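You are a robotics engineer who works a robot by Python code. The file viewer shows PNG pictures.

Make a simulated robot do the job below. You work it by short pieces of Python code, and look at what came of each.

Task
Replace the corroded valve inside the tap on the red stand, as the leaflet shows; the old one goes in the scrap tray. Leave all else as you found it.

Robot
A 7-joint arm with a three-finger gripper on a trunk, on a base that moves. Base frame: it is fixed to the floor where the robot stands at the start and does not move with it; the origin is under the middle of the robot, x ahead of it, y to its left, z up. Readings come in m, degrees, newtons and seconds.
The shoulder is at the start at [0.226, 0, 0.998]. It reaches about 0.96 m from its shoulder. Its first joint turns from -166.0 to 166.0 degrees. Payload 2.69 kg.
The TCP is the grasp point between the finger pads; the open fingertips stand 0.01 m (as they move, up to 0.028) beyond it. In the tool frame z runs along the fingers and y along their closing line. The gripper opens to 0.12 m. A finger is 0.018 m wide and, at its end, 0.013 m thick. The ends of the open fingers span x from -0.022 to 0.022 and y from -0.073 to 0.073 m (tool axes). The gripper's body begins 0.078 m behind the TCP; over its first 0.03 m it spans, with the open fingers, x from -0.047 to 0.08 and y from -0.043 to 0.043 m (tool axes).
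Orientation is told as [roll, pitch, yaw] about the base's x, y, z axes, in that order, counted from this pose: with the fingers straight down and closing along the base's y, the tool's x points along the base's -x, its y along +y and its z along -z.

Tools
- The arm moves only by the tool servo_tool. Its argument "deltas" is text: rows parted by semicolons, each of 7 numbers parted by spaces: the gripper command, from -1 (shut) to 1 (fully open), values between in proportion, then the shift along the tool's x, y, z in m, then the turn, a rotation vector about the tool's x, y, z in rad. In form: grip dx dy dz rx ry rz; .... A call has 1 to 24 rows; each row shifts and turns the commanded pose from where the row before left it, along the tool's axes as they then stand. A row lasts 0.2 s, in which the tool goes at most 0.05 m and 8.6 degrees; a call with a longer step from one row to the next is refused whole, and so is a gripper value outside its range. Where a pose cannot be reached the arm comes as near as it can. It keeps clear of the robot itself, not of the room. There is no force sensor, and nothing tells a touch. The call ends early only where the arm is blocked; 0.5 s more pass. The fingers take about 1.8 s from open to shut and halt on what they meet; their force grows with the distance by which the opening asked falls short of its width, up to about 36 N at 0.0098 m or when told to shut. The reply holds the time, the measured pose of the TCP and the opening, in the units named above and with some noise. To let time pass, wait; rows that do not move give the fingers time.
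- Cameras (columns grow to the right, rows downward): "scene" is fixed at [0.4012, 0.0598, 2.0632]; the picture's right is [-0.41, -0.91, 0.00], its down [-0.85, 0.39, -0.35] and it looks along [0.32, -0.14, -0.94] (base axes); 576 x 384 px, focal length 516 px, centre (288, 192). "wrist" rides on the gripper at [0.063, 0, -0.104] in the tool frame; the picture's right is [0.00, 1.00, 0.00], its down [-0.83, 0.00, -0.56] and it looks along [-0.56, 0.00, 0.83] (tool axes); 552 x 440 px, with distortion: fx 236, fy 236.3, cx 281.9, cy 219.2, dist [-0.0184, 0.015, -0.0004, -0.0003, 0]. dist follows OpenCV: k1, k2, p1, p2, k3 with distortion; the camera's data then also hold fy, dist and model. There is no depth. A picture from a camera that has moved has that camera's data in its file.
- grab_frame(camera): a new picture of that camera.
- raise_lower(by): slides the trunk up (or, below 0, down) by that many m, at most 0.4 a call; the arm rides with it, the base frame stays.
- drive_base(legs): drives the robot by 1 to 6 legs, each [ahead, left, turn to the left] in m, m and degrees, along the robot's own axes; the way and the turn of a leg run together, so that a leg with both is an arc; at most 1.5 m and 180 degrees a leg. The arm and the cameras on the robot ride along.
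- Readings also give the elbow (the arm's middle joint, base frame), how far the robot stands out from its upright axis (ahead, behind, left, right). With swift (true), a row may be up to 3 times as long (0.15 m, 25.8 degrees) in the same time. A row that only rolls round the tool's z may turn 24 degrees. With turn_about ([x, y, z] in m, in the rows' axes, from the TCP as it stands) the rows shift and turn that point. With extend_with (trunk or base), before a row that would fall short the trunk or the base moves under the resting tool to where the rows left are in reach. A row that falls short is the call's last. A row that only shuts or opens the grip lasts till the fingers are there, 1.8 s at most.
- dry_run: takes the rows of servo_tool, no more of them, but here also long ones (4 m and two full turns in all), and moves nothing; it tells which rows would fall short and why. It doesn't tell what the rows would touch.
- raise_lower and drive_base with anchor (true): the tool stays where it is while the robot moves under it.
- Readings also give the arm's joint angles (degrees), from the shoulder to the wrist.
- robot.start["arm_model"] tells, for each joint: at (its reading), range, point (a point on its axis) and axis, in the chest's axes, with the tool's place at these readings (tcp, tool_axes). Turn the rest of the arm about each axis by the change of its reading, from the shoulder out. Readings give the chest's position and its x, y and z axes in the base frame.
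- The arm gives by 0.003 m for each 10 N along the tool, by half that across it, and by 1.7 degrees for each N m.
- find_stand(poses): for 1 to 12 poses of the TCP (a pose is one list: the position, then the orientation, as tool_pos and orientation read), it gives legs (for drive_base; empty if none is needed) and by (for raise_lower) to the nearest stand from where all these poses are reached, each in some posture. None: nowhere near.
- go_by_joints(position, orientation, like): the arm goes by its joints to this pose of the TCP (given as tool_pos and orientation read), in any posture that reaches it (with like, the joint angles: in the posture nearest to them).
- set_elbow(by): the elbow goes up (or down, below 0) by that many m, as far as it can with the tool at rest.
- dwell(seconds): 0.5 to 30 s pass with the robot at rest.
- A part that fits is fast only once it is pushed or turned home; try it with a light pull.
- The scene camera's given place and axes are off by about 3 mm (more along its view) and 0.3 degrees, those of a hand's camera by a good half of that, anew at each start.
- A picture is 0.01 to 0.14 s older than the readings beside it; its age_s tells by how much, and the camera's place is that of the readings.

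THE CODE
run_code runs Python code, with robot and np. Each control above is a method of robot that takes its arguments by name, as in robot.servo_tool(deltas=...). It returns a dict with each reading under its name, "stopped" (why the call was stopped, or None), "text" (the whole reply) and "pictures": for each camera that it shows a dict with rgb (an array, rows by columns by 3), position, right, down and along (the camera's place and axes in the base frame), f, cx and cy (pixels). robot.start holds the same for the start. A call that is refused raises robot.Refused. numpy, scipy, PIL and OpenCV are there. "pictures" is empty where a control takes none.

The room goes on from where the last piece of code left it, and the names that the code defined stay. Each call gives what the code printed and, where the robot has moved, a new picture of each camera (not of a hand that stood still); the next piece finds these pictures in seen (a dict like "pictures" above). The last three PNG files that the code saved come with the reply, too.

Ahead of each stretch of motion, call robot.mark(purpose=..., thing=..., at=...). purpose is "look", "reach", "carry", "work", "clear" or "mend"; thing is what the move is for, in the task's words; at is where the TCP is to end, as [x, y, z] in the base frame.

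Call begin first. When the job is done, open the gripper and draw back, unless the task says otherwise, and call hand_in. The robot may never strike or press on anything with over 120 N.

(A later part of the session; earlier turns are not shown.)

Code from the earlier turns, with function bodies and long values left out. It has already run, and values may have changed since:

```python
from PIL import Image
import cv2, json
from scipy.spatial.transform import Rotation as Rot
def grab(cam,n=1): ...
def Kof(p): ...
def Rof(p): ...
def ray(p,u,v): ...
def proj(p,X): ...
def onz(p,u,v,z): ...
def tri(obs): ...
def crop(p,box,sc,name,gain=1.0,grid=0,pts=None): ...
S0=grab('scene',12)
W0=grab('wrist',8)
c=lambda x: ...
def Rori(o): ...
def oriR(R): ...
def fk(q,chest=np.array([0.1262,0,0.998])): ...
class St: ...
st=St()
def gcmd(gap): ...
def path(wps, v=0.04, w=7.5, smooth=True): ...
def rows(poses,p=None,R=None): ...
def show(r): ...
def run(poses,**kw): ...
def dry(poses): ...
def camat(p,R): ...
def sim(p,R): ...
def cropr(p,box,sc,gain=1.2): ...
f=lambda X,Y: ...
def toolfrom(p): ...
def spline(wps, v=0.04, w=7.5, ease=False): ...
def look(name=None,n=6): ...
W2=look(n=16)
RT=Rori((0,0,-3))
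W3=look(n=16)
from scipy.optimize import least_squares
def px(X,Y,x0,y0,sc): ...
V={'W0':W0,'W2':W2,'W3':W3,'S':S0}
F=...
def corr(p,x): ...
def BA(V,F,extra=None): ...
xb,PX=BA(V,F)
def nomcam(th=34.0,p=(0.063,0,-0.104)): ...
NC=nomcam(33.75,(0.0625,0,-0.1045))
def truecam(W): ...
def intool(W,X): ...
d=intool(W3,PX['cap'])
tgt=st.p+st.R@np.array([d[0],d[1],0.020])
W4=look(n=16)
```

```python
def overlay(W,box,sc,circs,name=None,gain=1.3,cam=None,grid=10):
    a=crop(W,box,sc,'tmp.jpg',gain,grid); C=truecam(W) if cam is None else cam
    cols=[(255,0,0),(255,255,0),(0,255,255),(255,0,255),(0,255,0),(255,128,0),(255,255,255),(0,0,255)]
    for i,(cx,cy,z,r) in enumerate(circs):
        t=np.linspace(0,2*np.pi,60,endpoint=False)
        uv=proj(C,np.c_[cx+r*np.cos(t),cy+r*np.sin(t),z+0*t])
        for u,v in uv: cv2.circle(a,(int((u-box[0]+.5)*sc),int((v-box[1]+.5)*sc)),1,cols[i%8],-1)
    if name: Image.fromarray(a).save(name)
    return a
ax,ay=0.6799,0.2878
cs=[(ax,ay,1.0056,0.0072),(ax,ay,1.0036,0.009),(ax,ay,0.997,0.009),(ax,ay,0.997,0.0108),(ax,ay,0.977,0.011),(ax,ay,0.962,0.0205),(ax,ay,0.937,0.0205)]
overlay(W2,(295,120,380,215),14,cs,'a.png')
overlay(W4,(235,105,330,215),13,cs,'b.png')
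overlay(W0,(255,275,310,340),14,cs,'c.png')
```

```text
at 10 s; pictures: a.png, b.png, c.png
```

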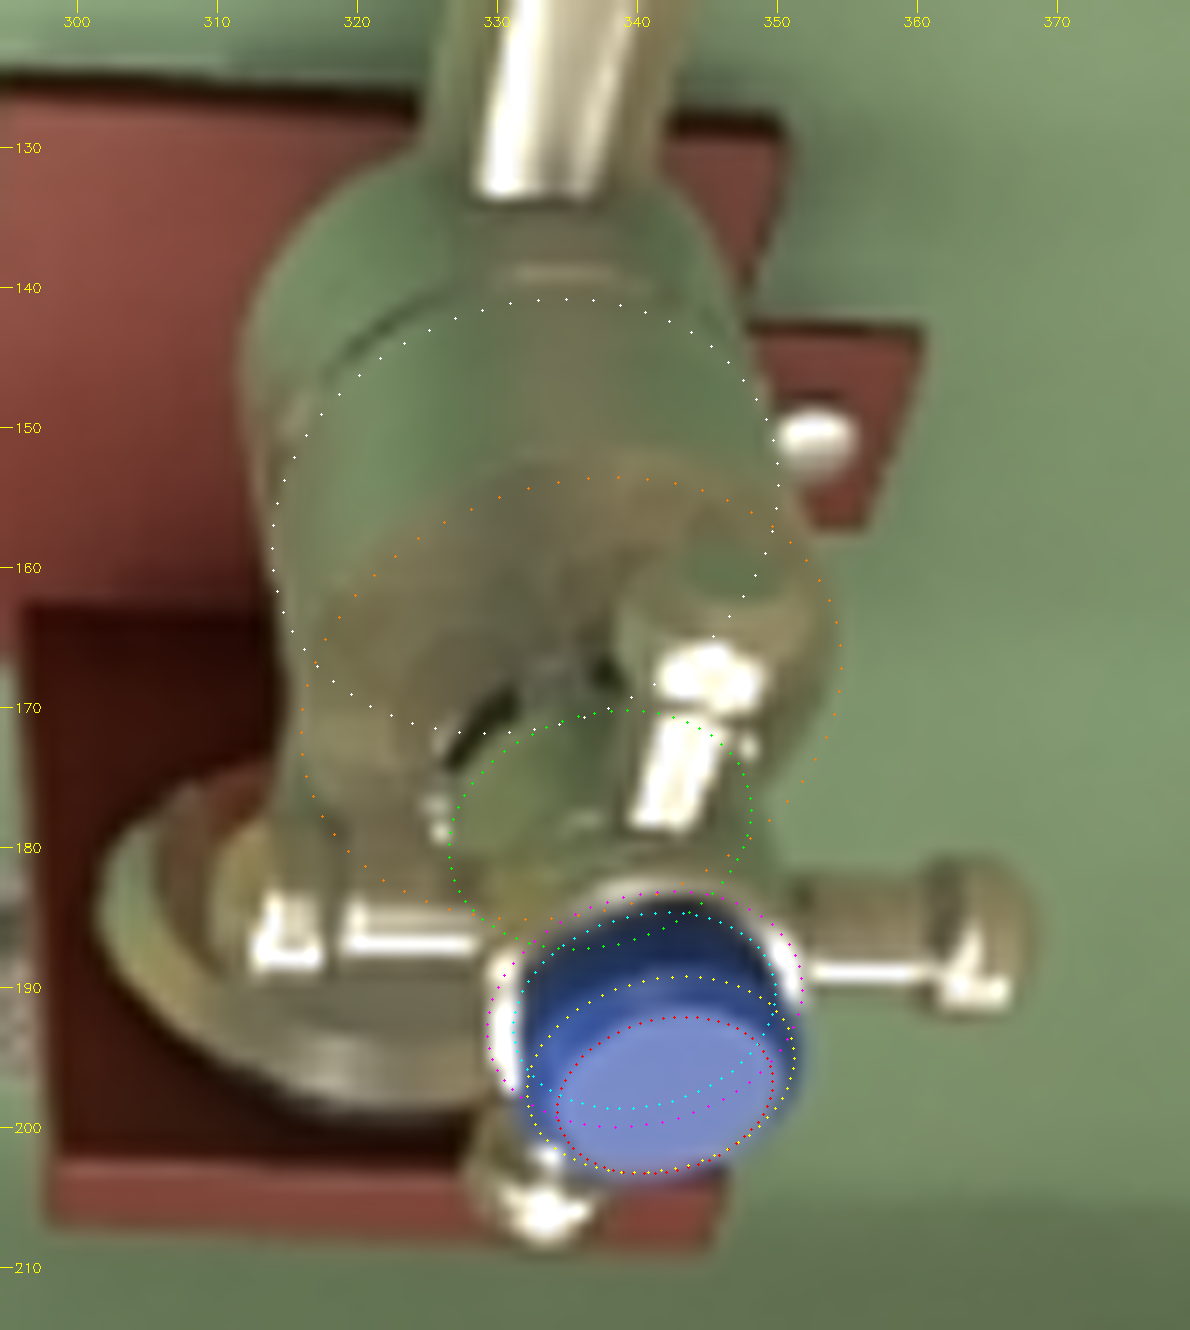

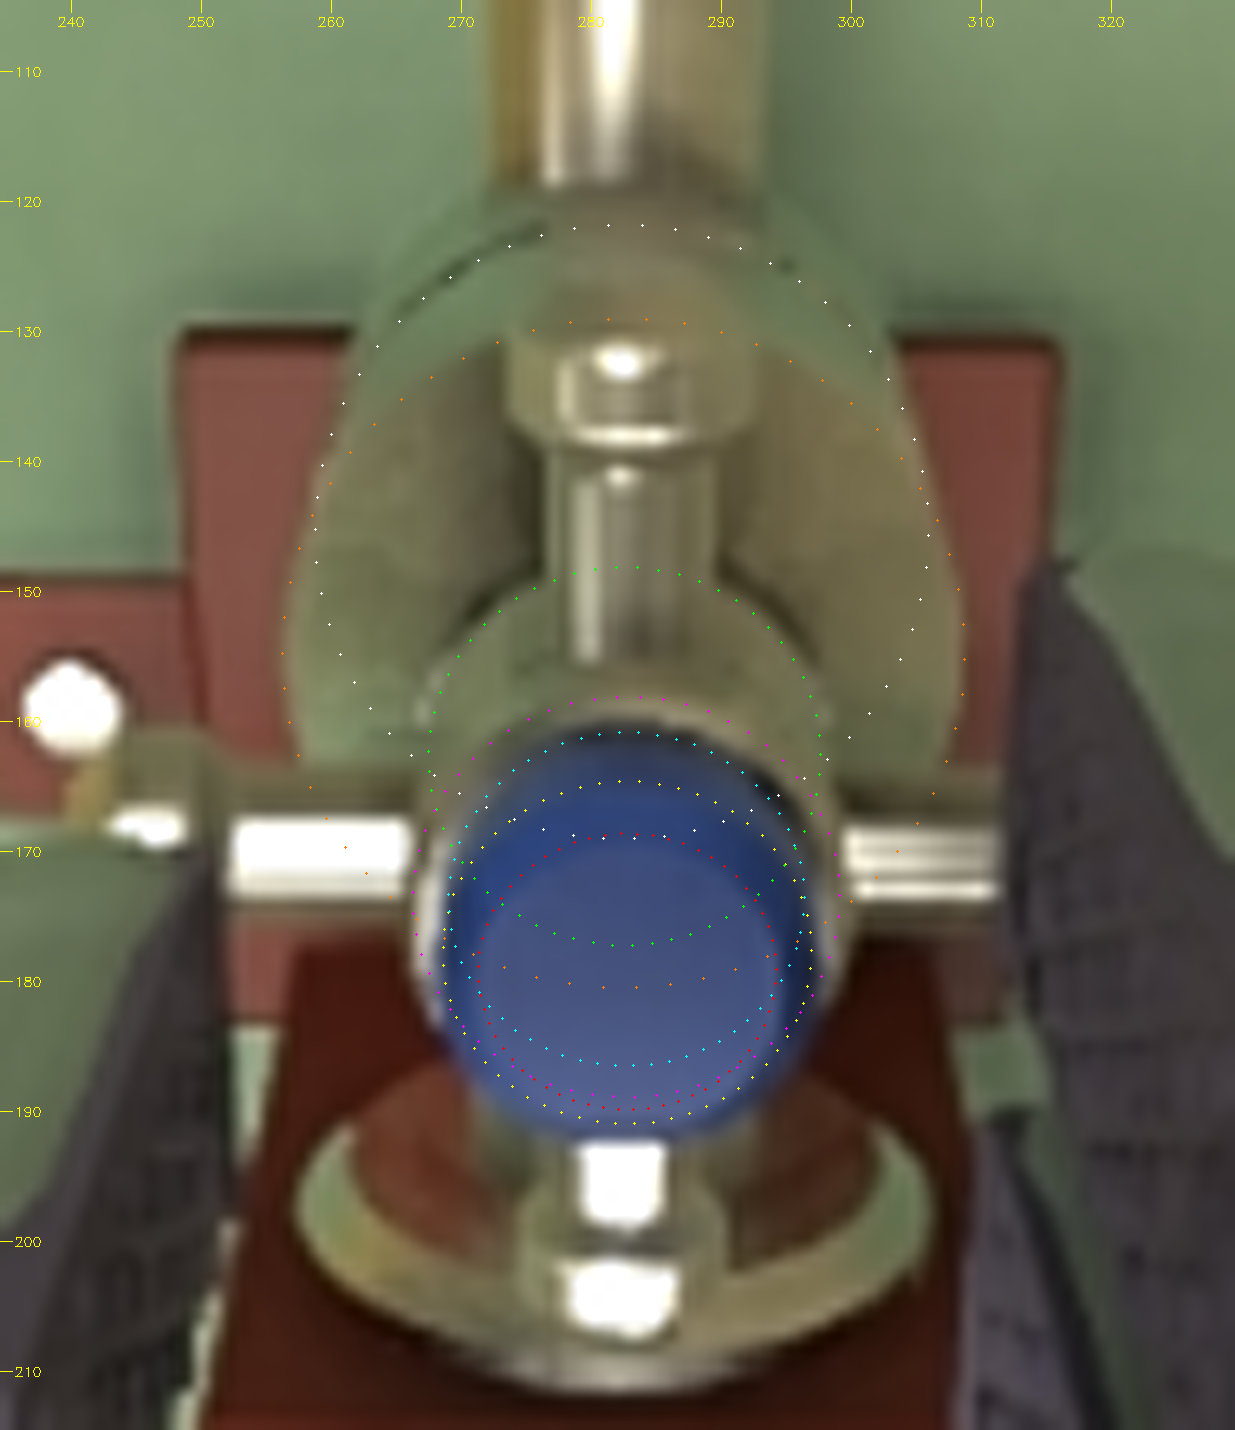

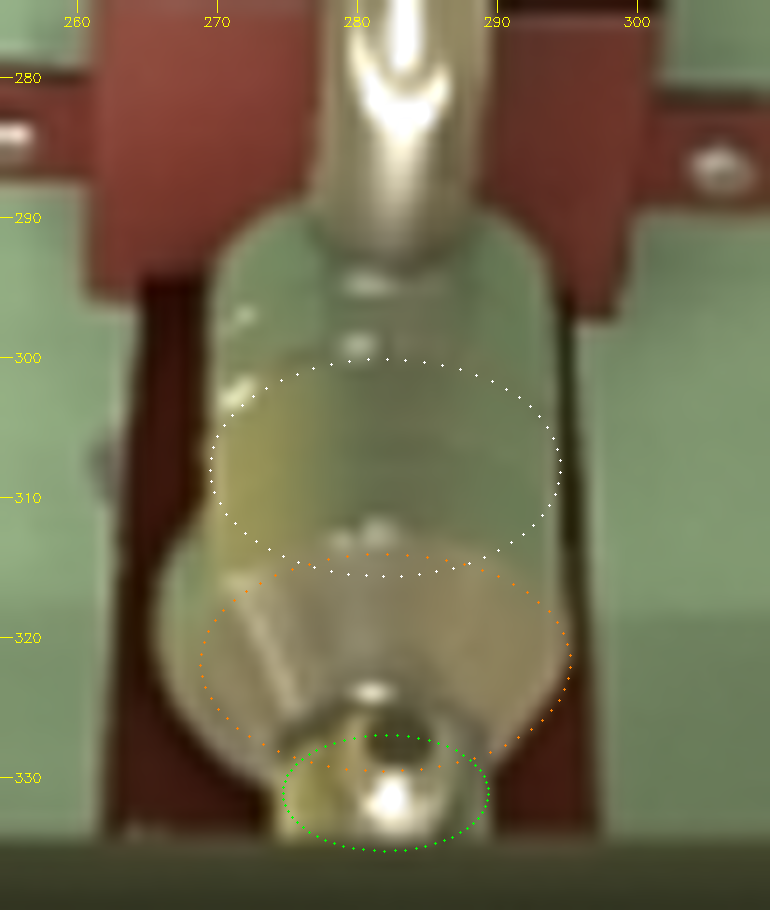

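```python
def grip(gap,n=1):
    return run([(st.p,st.R,gcmd(gap))]*n)
AX=np.array([0.6821,0.2876])
robot.mark(purpose='reach',thing='blue cap on the tap',at=[*AX,1.0255])
pth=path([((*AX,1.0255),RT,gcmd(0.034))],v=0.007)
run(pth+[(pth[-1][0],RT,gcmd(0.009))]); W5=look(n=12)
crop(W5,(220,100,350,260),9,'a.png',1.4,10)
```

```text
t 12.1 pos [0.6801, 0.2885, 1.0247] ori [-0.1, 0.0, -2.9] gap 0.0178 | err mm [-2.   0.9 -0.8] stopped None
  q [11.3, 113.1, -76.7, 79.3, -68.8, 106.3, -103.3] elbow [0.5531, -0.0332, 1.1457] trunk [-0.575, 0.038]
LOG 4 camtool [0.6823 0.2882 1.0263] [-0.106  -0.0272 -2.6986] cmd [0.6821 0.2876 1.0255] [ 0.  0. -3.] fk [0.6813 0.2887 1.0247]
at 12 s; pictures: scene, wrist, a.png
```

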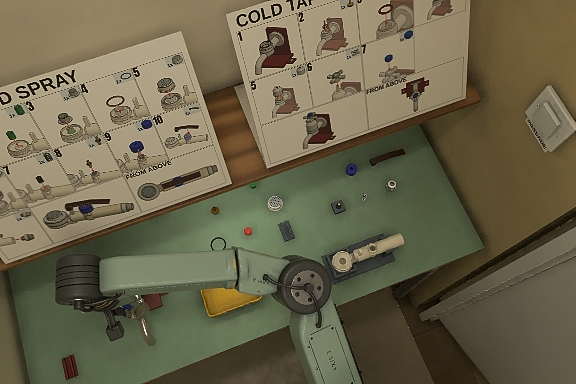

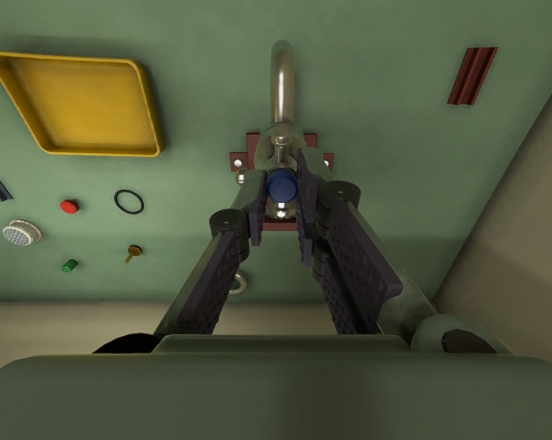

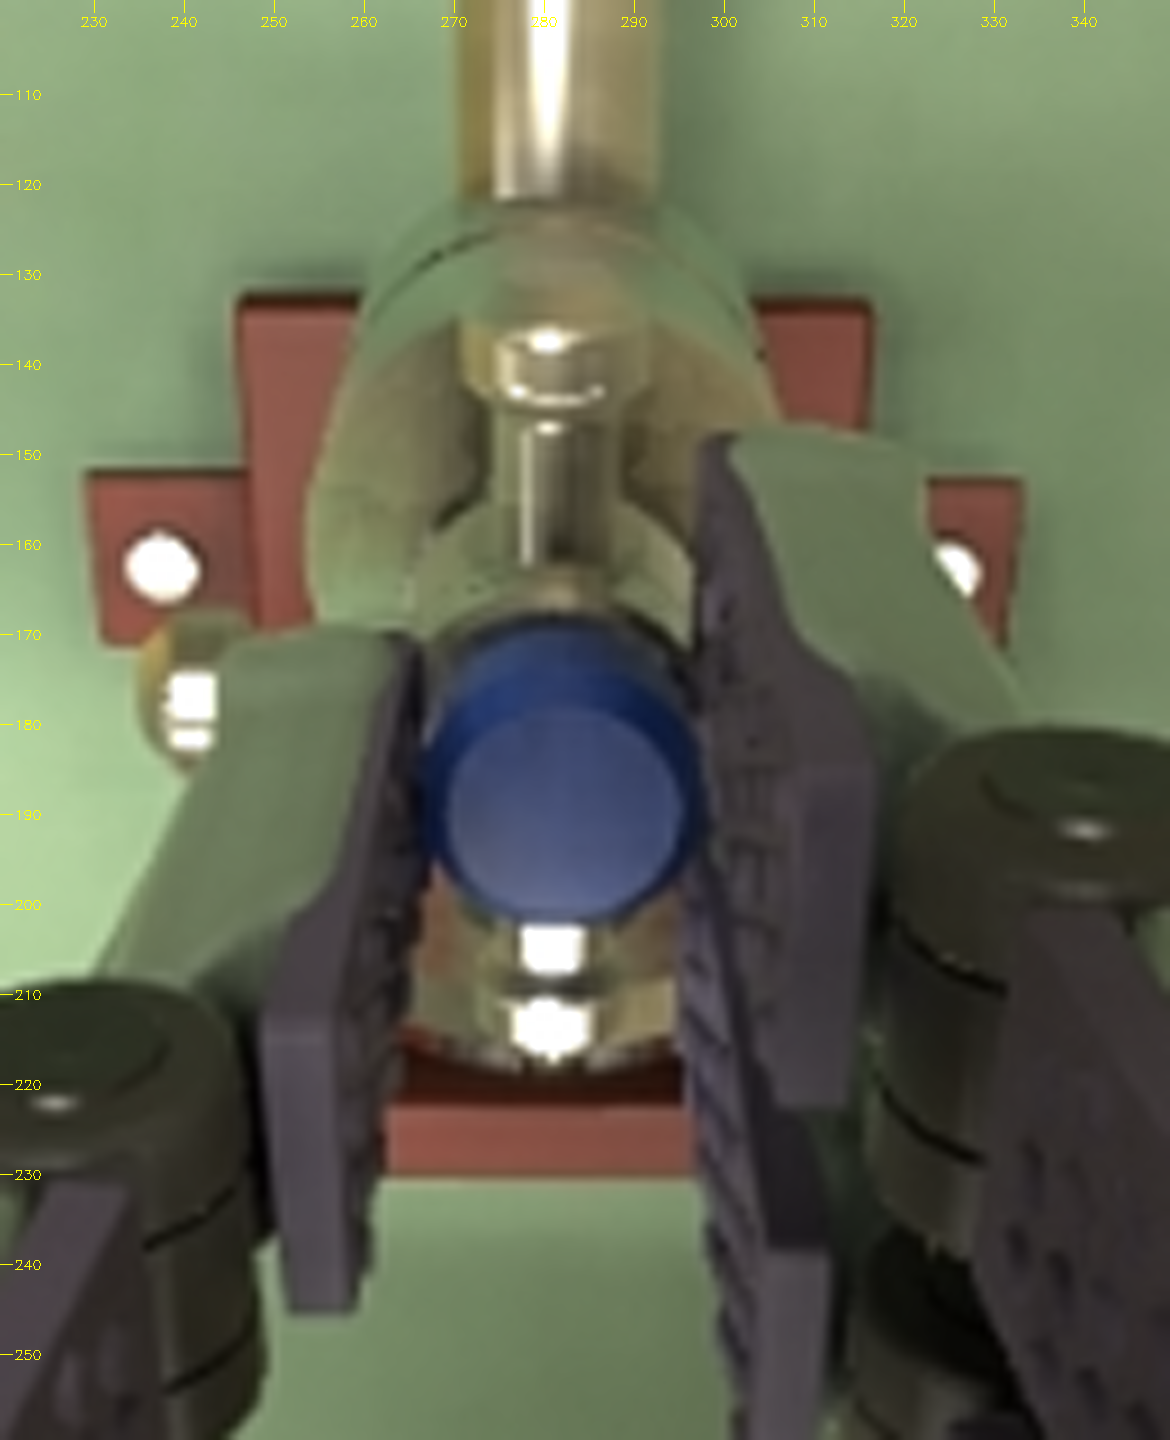

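```python
robot.mark(purpose='work',thing='blue cap on the tap',at=[*AX,1.036])
run(path([((*AX,1.034),RT,st.g)],v=0.003)); W6=look(n=12)
crop(W6,(220,100,350,260),9,'a.png',1.4,10)
```

```text
t 13.1 pos [0.6818, 0.2886, 1.0328] ori [0.0, 0.0, -2.9] gap 0.0178 | err mm [-0.3  1.  -1.2] stopped None
  q [11.0, 113.7, -76.4, 78.3, -68.5, 107.1, -103.6] elbow [0.5541, -0.0306, 1.1509] trunk [-0.575, 0.038]
LOG 5 camtool [0.6823 0.2863 1.0344] [-0.1367 -0.1288 -2.6925] cmd [0.6821 0.2876 1.034 ] [ 0.  0. -3.] fk [0.6814 0.288  1.0326]
at 13 s; pictures: scene, wrist, a.png
```

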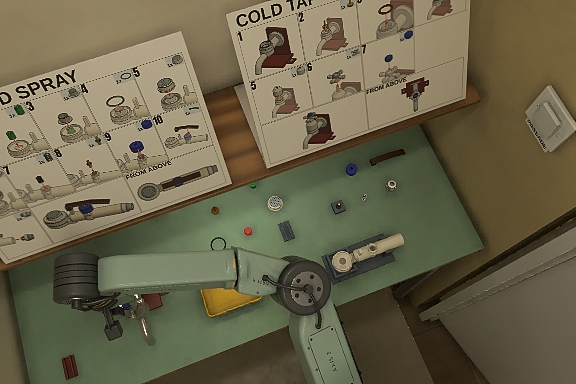

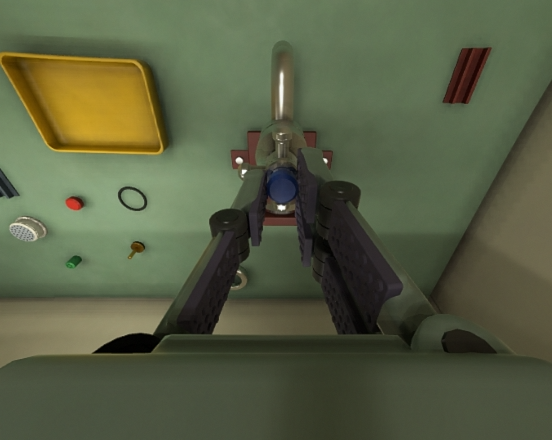

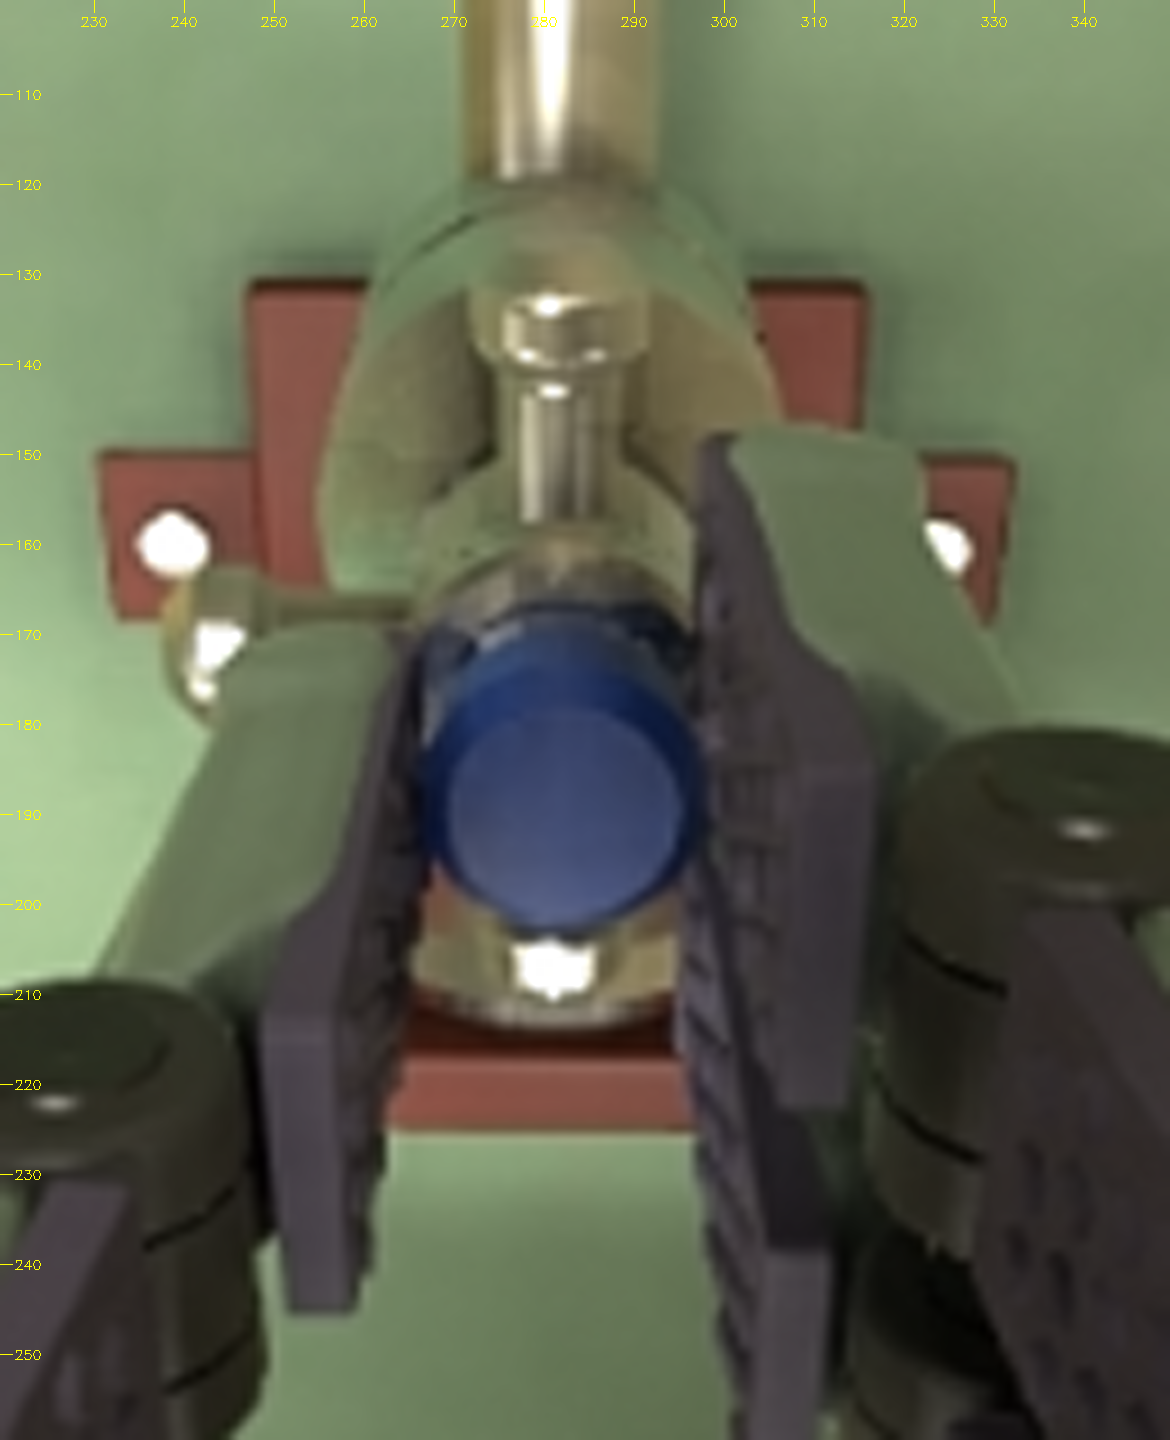

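```python
PCAP=np.array([0.580,0.388])
pth=spline([((*AX,1.046),RT,st.g),((0.635,0.365,1.04),RT,st.g),((*PCAP,0.95),RT,st.g),((*PCAP,0.895),RT,st.g)],v=0.03)
r=dry(pth)
if 'every row' in r['text']:
    robot.mark(purpose='carry',thing='blue cap',at=[*PCAP,0.882])
    run(pth+path.__call__([],) + [(np.array([*PCAP,z]),RT,st.g) for z in (0.888,0.884)]); W7=look(n=12)
    crop(W7,(220,100,350,260),9,'a.png',1.4,10)
```

```text
every row is in reach
t 15.8 pos [0.5792, 0.3876, 0.8836] ori [-0.1, 0.0, -2.9] gap 0.0178 | err mm [-0.8 -0.4 -0.4] stopped None
  q [1.4, 105.1, -86.1, 95.0, -74.6, 92.5, -82.6] elbow [0.5748, 0.0263, 1.0934] trunk [-0.575, 0.038]
LOG 6 camtool [0.5811 0.3863 0.8849] [-0.0961  0.0128 -2.8064] cmd [0.58  0.388 0.884] [ 0.  0. -3.] fk [0.5799 0.3873 0.8835]
at 16 s; pictures: scene, wrist, a.png
```

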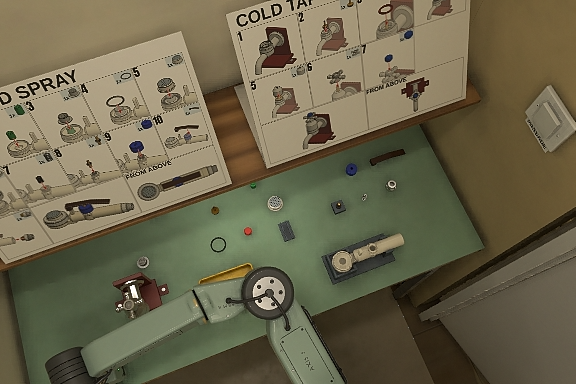

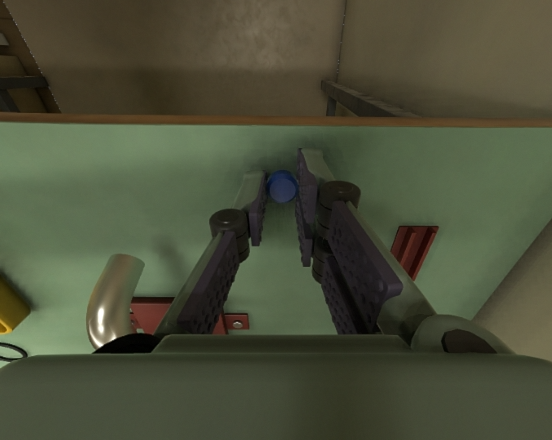

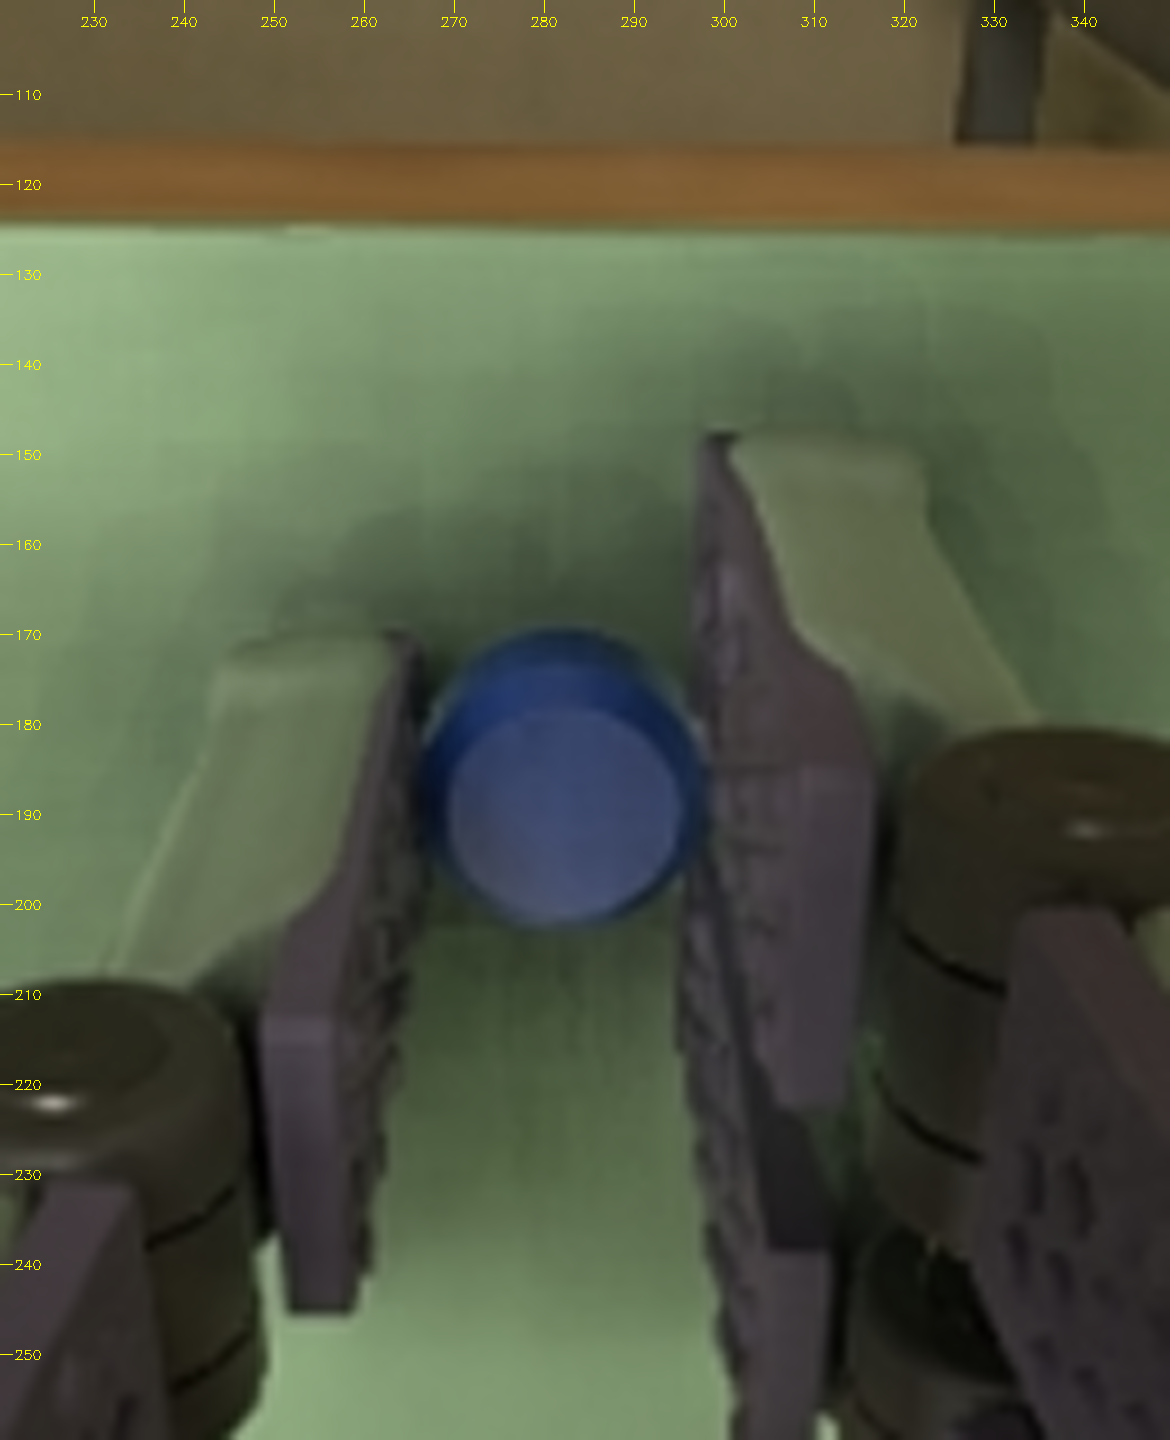

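```python
run(path([((*PCAP,0.8795),RT,st.g)],v=0.0025)); W8=look(n=12)
crop(W8,(380,210,450,290),12,'a.png',1.4,10)
def shift(A,B,box):
    x0,y0,x1,y1=box
    a=cv2.cvtColor(A['rgb'].astype(np.float32),cv2.COLOR_RGB2GRAY); b=cv2.cvtColor(B['rgb'].astype(np.float32),cv2.COLOR_RGB2GRAY)
    w=np.array([[1,0,x0],[0,1,y0]],np.float32)
    try:
        cc,w=cv2.findTransformECC(a[y0:y1,x0:x1],b,w,cv2.MOTION_TRANSLATION,(3,100,1e-5),None,1)
    except Exception as ex: return None
    return np.array([w[0,2]-x0,w[1,2]-y0]),round(cc,3)
print('rest',shift(W7,W8,(400,218,440,260)),'cap',shift(W7,W8,(270,172,294,200)))
for dz in (0.002,0.003,0.0045):
    C=truecam(W7); X=onz(C,415,235,0.852); C2=dict(C); C2['position']=C['position']-[0,0,dz]; print(dz,proj(C2,X)-[415,235])
```

```text
t 16.4 pos [0.5791, 0.3881, 0.8812] ori [0.0, 0.0, -2.9] gap 0.0178 | err mm [-0.9  0.1  1.7] stopped None
  q [1.4, 104.9, -86.2, 95.3, -74.8, 92.2, -82.4] elbow [0.5739, 0.0218, 1.0918] trunk [-0.575, 0.038]
LOG 7 camtool [0.579  0.3869 0.8833] [-0.0053 -0.0725 -2.749 ] cmd [0.58   0.388  0.8795] [ 0.  0. -3.] fk [0.5784 0.3878 0.8814]
rest (array([0.1881, 2.1308], dtype=float32), 0.995) cap (array([ 0.0189, -0.0253], dtype=float32), 0.995)
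0.002 [1.2898 1.6879]
0.003 [1.9442 2.5442]
0.0045 [2.9378 3.8444]
at 16 s; pictures: scene, wrist, a.png
```

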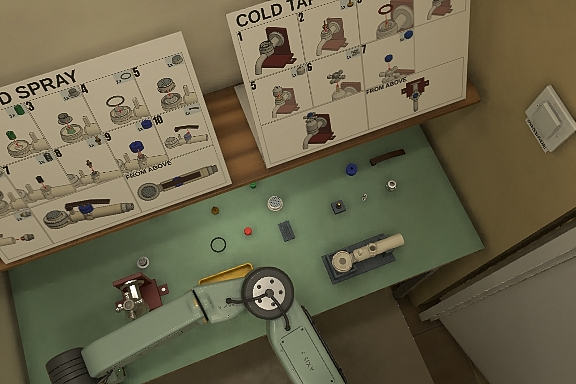

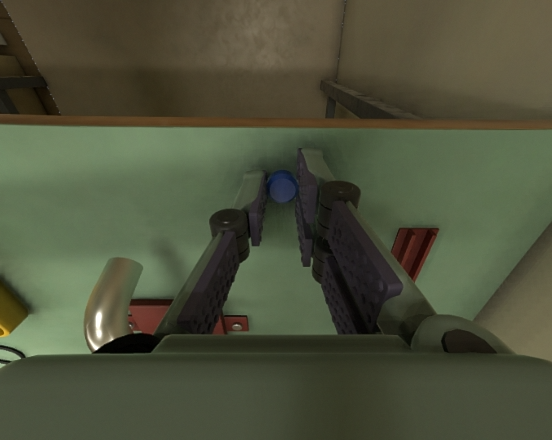

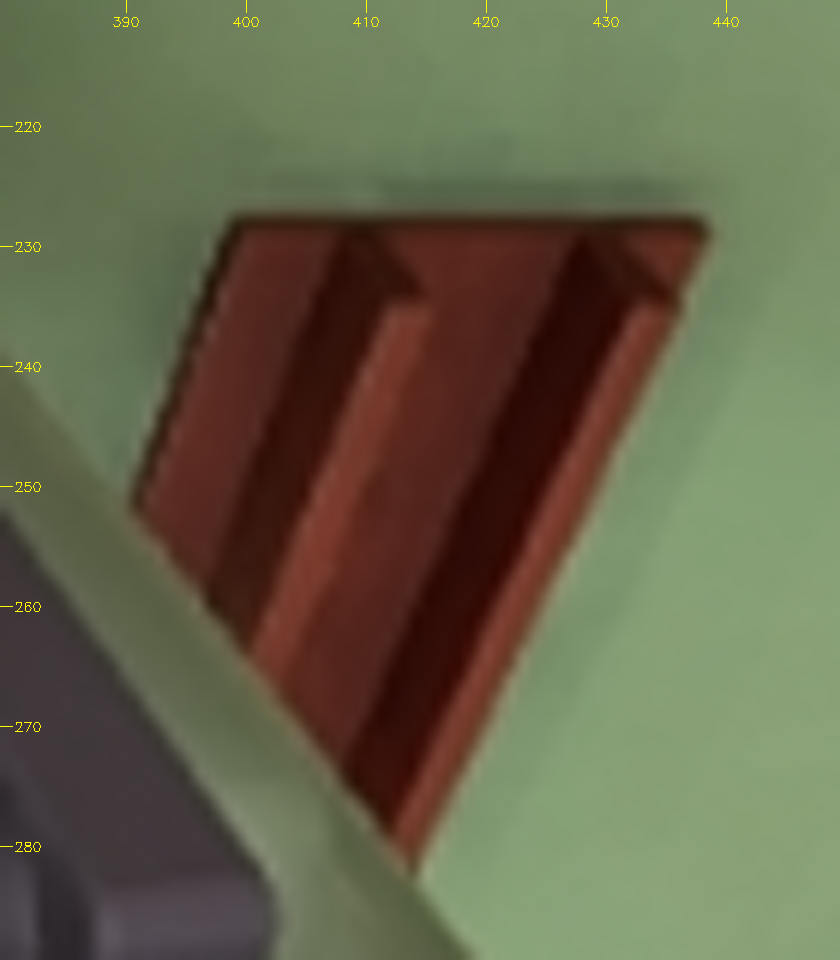

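```python
ZCAP_TABLE=0.882
for nm,a,b in [('ballR',px(592,980,270,115,14),px(497,757,190,70,8)),('ballF',px(1070,682,270,115,14),px(757,502,190,70,8))]:
    print(nm,tri([(truecam(W2),*a),(truecam(W3),*b)]))
print('ballL',onz(truecam(W2),*px(1330,1000,270,115,14),0.988))
robot.mark(purpose='clear',thing='blue cap',at=[*PCAP,0.93])
run([(np.array([*PCAP,0.8812]),RT,st.g),(np.array([*PCAP,0.8812]),RT,gcmd(0.034))])
W9=look(n=8)
pth=spline([((*PCAP,0.92),RT,gcmd(0.04)),((0.61,0.37,1.015),RT,gcmd(0.078)),((0.66,0.31,1.042),RT,gcmd(0.078)),((*AX,1.035),RT,gcmd(0.078))],v=0.035)
robot.mark(purpose='reach',thing='cross handle of the tap',at=[*AX,1.003])
run(pth); W10=look(n=16)
crop(W9,(220,100,350,260),6,'a.png',1.4,10)
crop(W10,(190,100,380,260),8,'b.png',1.4,10)
```

```text
ballR (array([0.6785, 0.2619, 0.9861]), [0.0017, 0.0017])
ballF (array([0.6544, 0.2896, 0.9861]), [0.0002, 0.0002])
ballL [0.6796 0.3134 0.988 ]
t 17.2 pos [0.5784, 0.387, 0.8804] ori [0.0, 0.0, -3.0] gap 0.034 | err mm [-1.6 -1.  -0.8] stopped None
  q [1.5, 104.9, -86.3, 95.4, -74.9, 92.2, -82.3] elbow [0.5739, 0.0218, 1.0918] trunk [-0.575, 0.038]
LOG 8 camtool [0.5795 0.3867 0.8826] [ 0.0262 -0.1933 -2.731 ] cmd [0.58   0.388  0.8812] [ 0.  0. -3.] fk [0.5793 0.387  0.8802]
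t 19.2 pos [0.6817, 0.2858, 1.0349] ori [0.3, 0.0, -2.9] gap 0.0779 | err mm [-0.4 -1.8 -0.1] stopped None
  q [11.2, 113.2, -75.4, 78.5, -69.0, 107.6, -103.5] elbow [0.5528, -0.031, 1.1481] trunk [-0.575, 0.038]
LOG 9 camtool [0.6828 0.2864 1.0358] [ 0.2002 -0.1305 -2.6505] cmd [0.6821 0.2876 1.035 ] [ 0.  0. -3.] fk [0.6809 0.2867 1.0347]
at 19 s; pictures: scene, wrist, a.png, b.png
```

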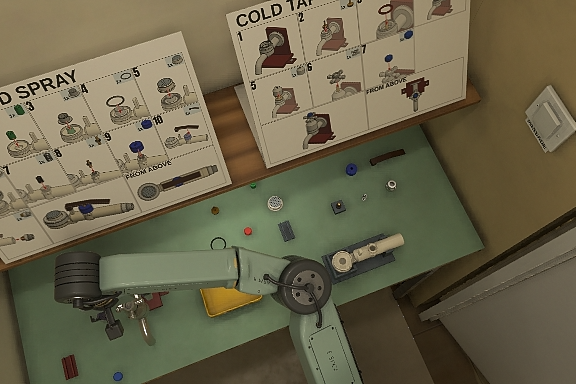

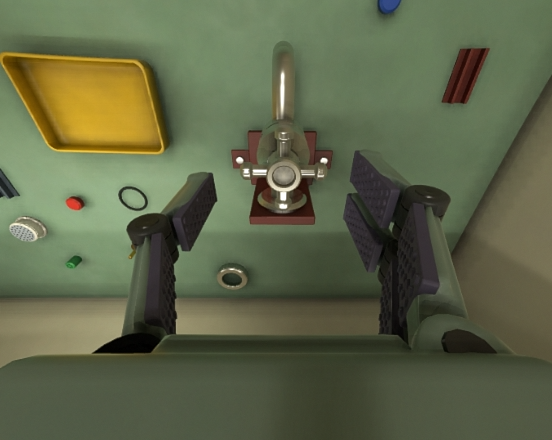

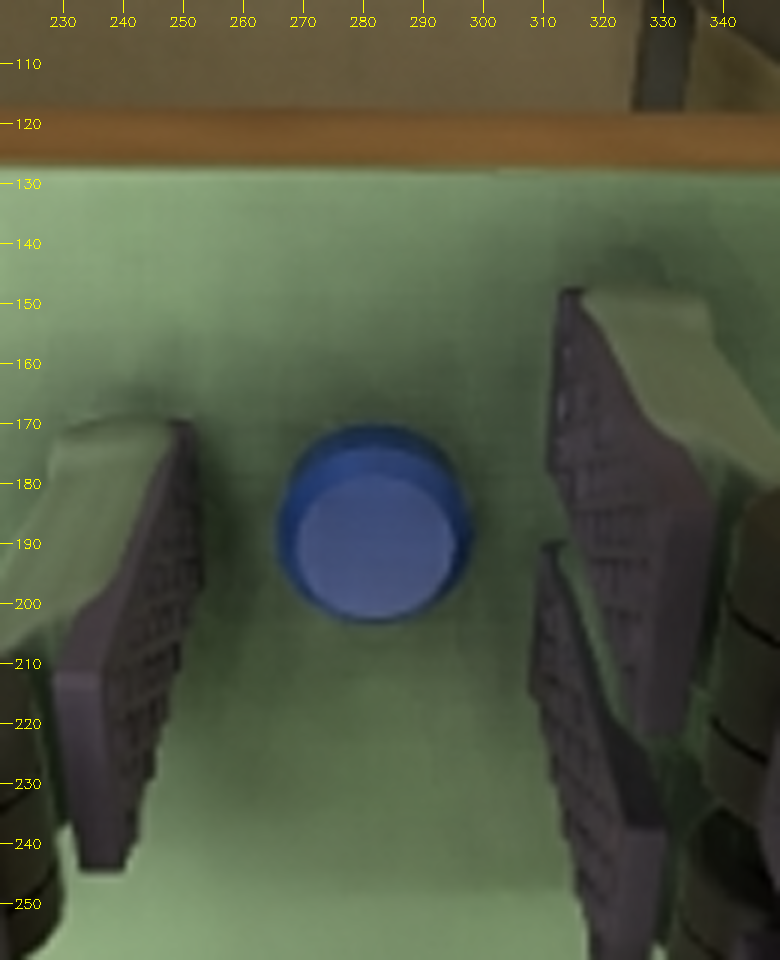

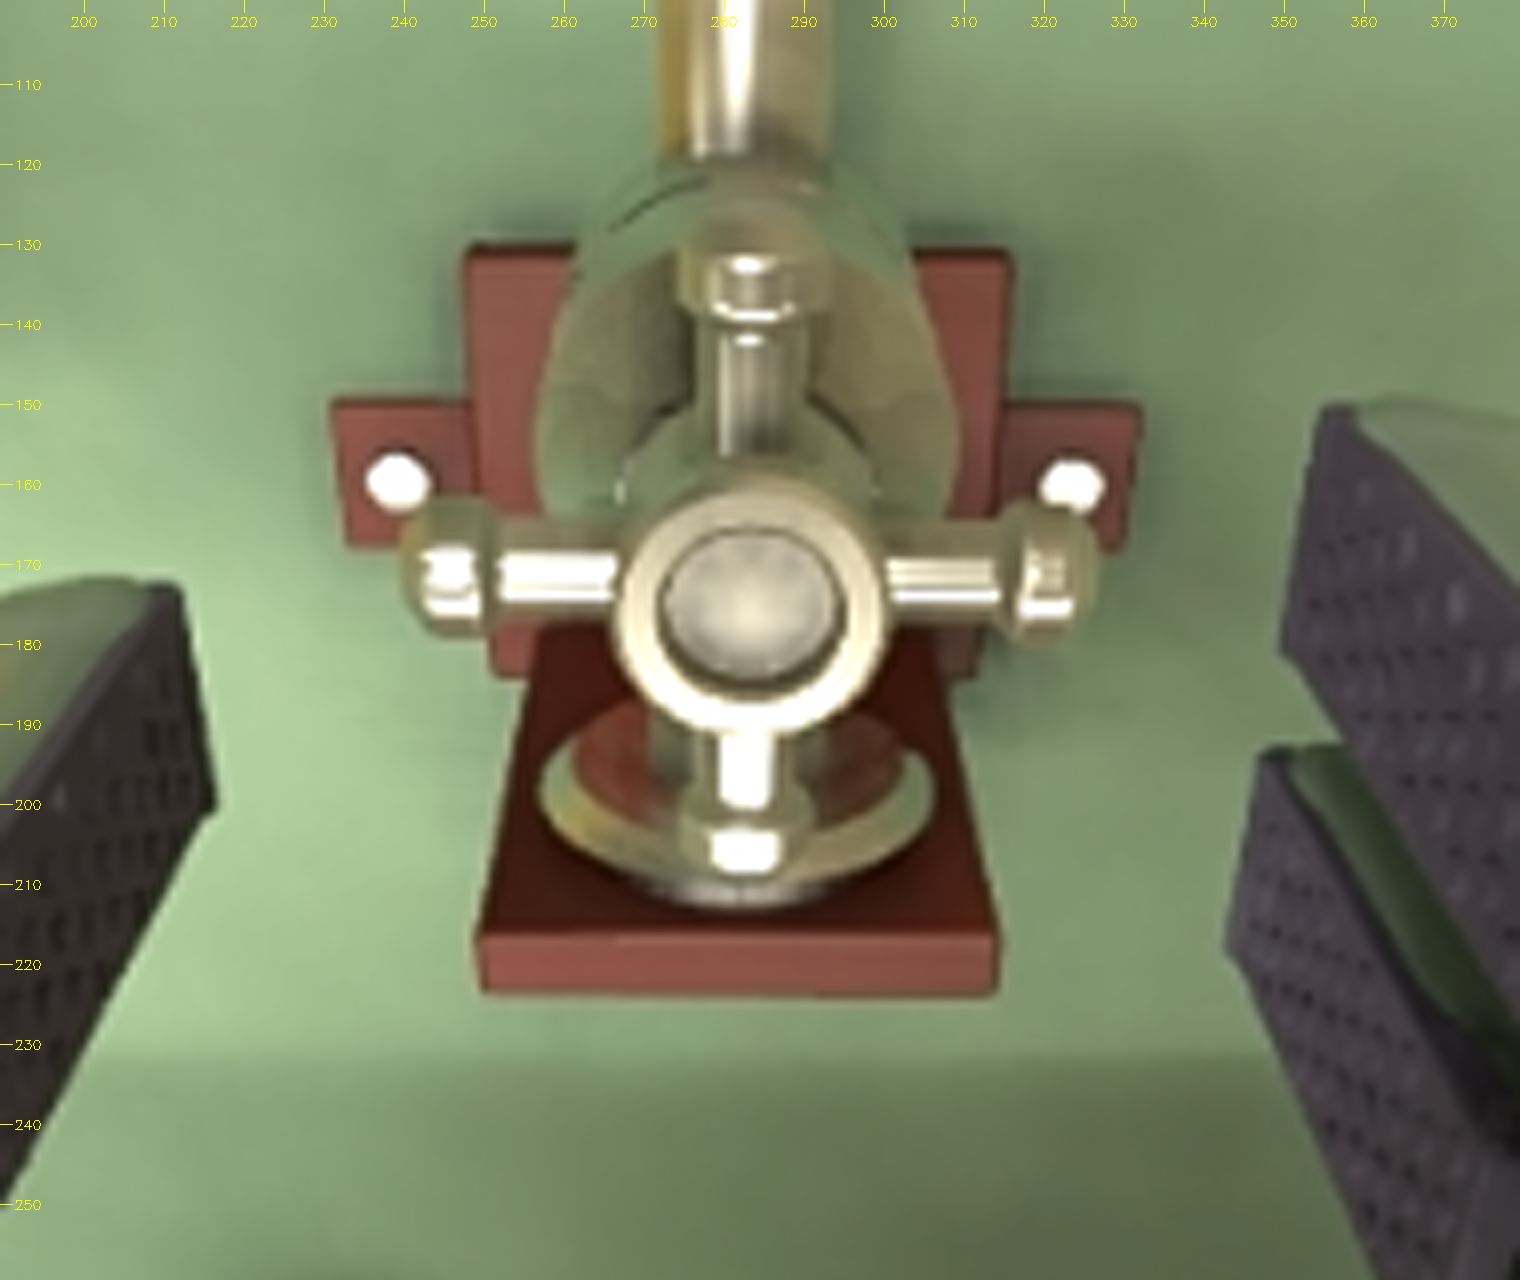

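```python
ZH=1.002
pth=path([((*AX,ZH),RT,gcmd(0.078))],v=0.012)
run(pth+[(pth[-1][0],RT,gcmd(0.049))]); W11=look(n=12)
crop(W11,(190,100,380,260),8,'a.png',1.4,10)
```

```text
t 21.0 pos [0.6809, 0.2884, 1.0003] ori [0.1, -0.1, -2.9] gap 0.0579 | err mm [-1.2  0.8 -1.7] stopped None
  q [12.3, 110.6, -76.9, 82.5, -70.6, 104.7, -101.9] elbow [0.5626, -0.0392, 1.135] trunk [-0.575, 0.038]
LOG 10 camtool [0.6821 0.2873 1.0015] [ 0.1657 -0.1344 -2.7177] cmd [0.6821 0.2876 1.002 ] [ 0.  0. -3.] fk [0.6808 0.2879 1.0004]
at 21 s; pictures: scene, wrist, a.png
```

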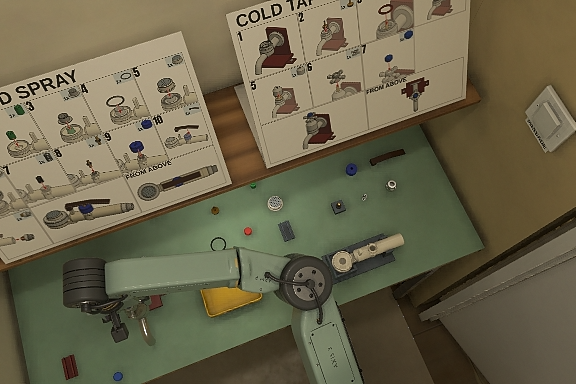

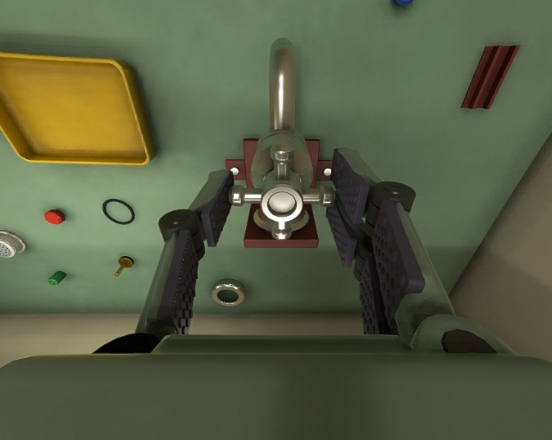

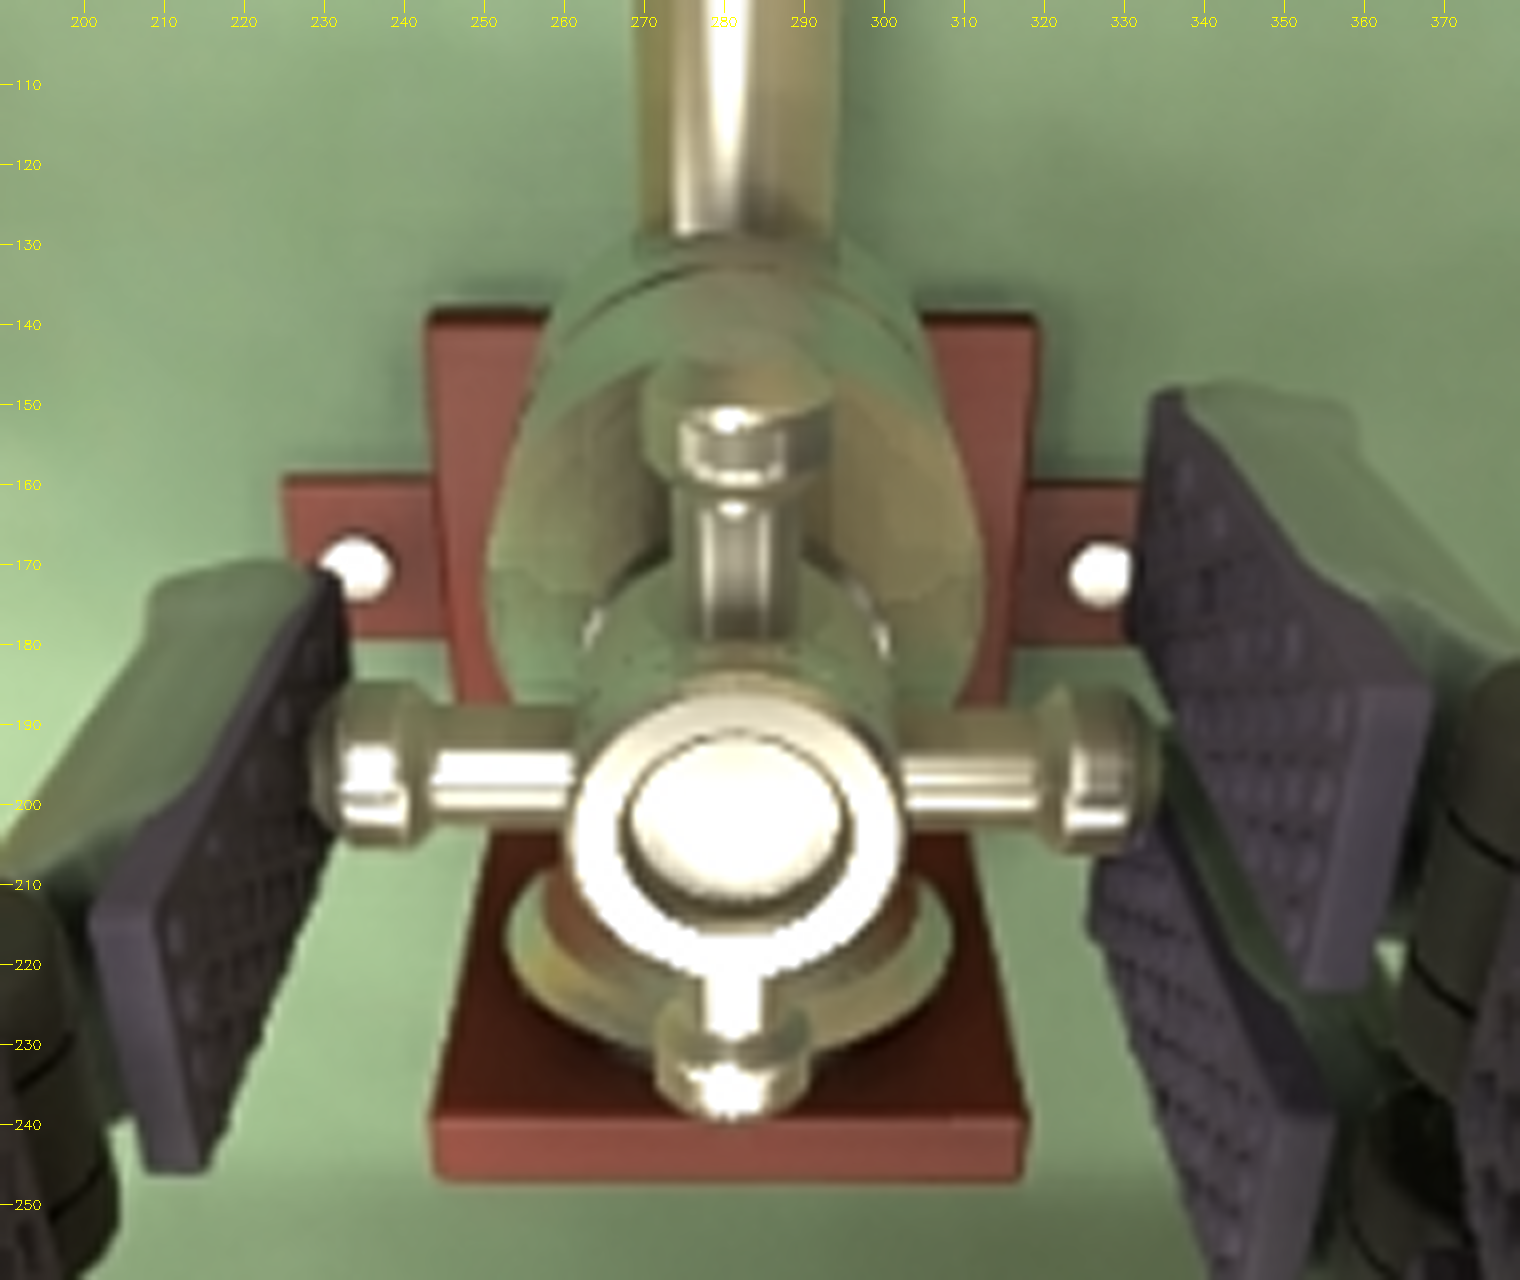

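```python
robot.mark(purpose='work',thing='cross handle of the tap',at=[*AX,1.03])
run(path([((*AX,ZH+0.009),RT,st.g)],v=0.003)); W12=look(n=12)
crop(W12,(190,100,380,260),8,'a.png',1.4,10)
print('handle',shift(W11,W12,(240,186,325,222)),'stand',shift(W11,W12,(243,235,320,250)))
```

```text
t 22.0 pos [0.6817, 0.2887, 1.0114] ori [0.1, -0.1, -2.9] gap 0.0579 | err mm [-0.4  1.1  0.4] stopped None
  q [11.9, 111.3, -76.5, 81.3, -70.2, 105.5, -102.3] elbow [0.5592, -0.033, 1.136] trunk [-0.575, 0.038]
LOG 11 camtool [0.6825 0.2868 1.0112] [ 0.152  -0.1448 -2.837 ] cmd [0.6821 0.2876 1.011 ] [ 0.  0. -3.] fk [0.6814 0.2881 1.0098]
handle (array([-0.0277, -0.0741], dtype=float32), 0.959) stand (array([ 0.024 , -0.0725], dtype=float32), 0.904)
at 22 s; pictures: scene, wrist, a.png
```

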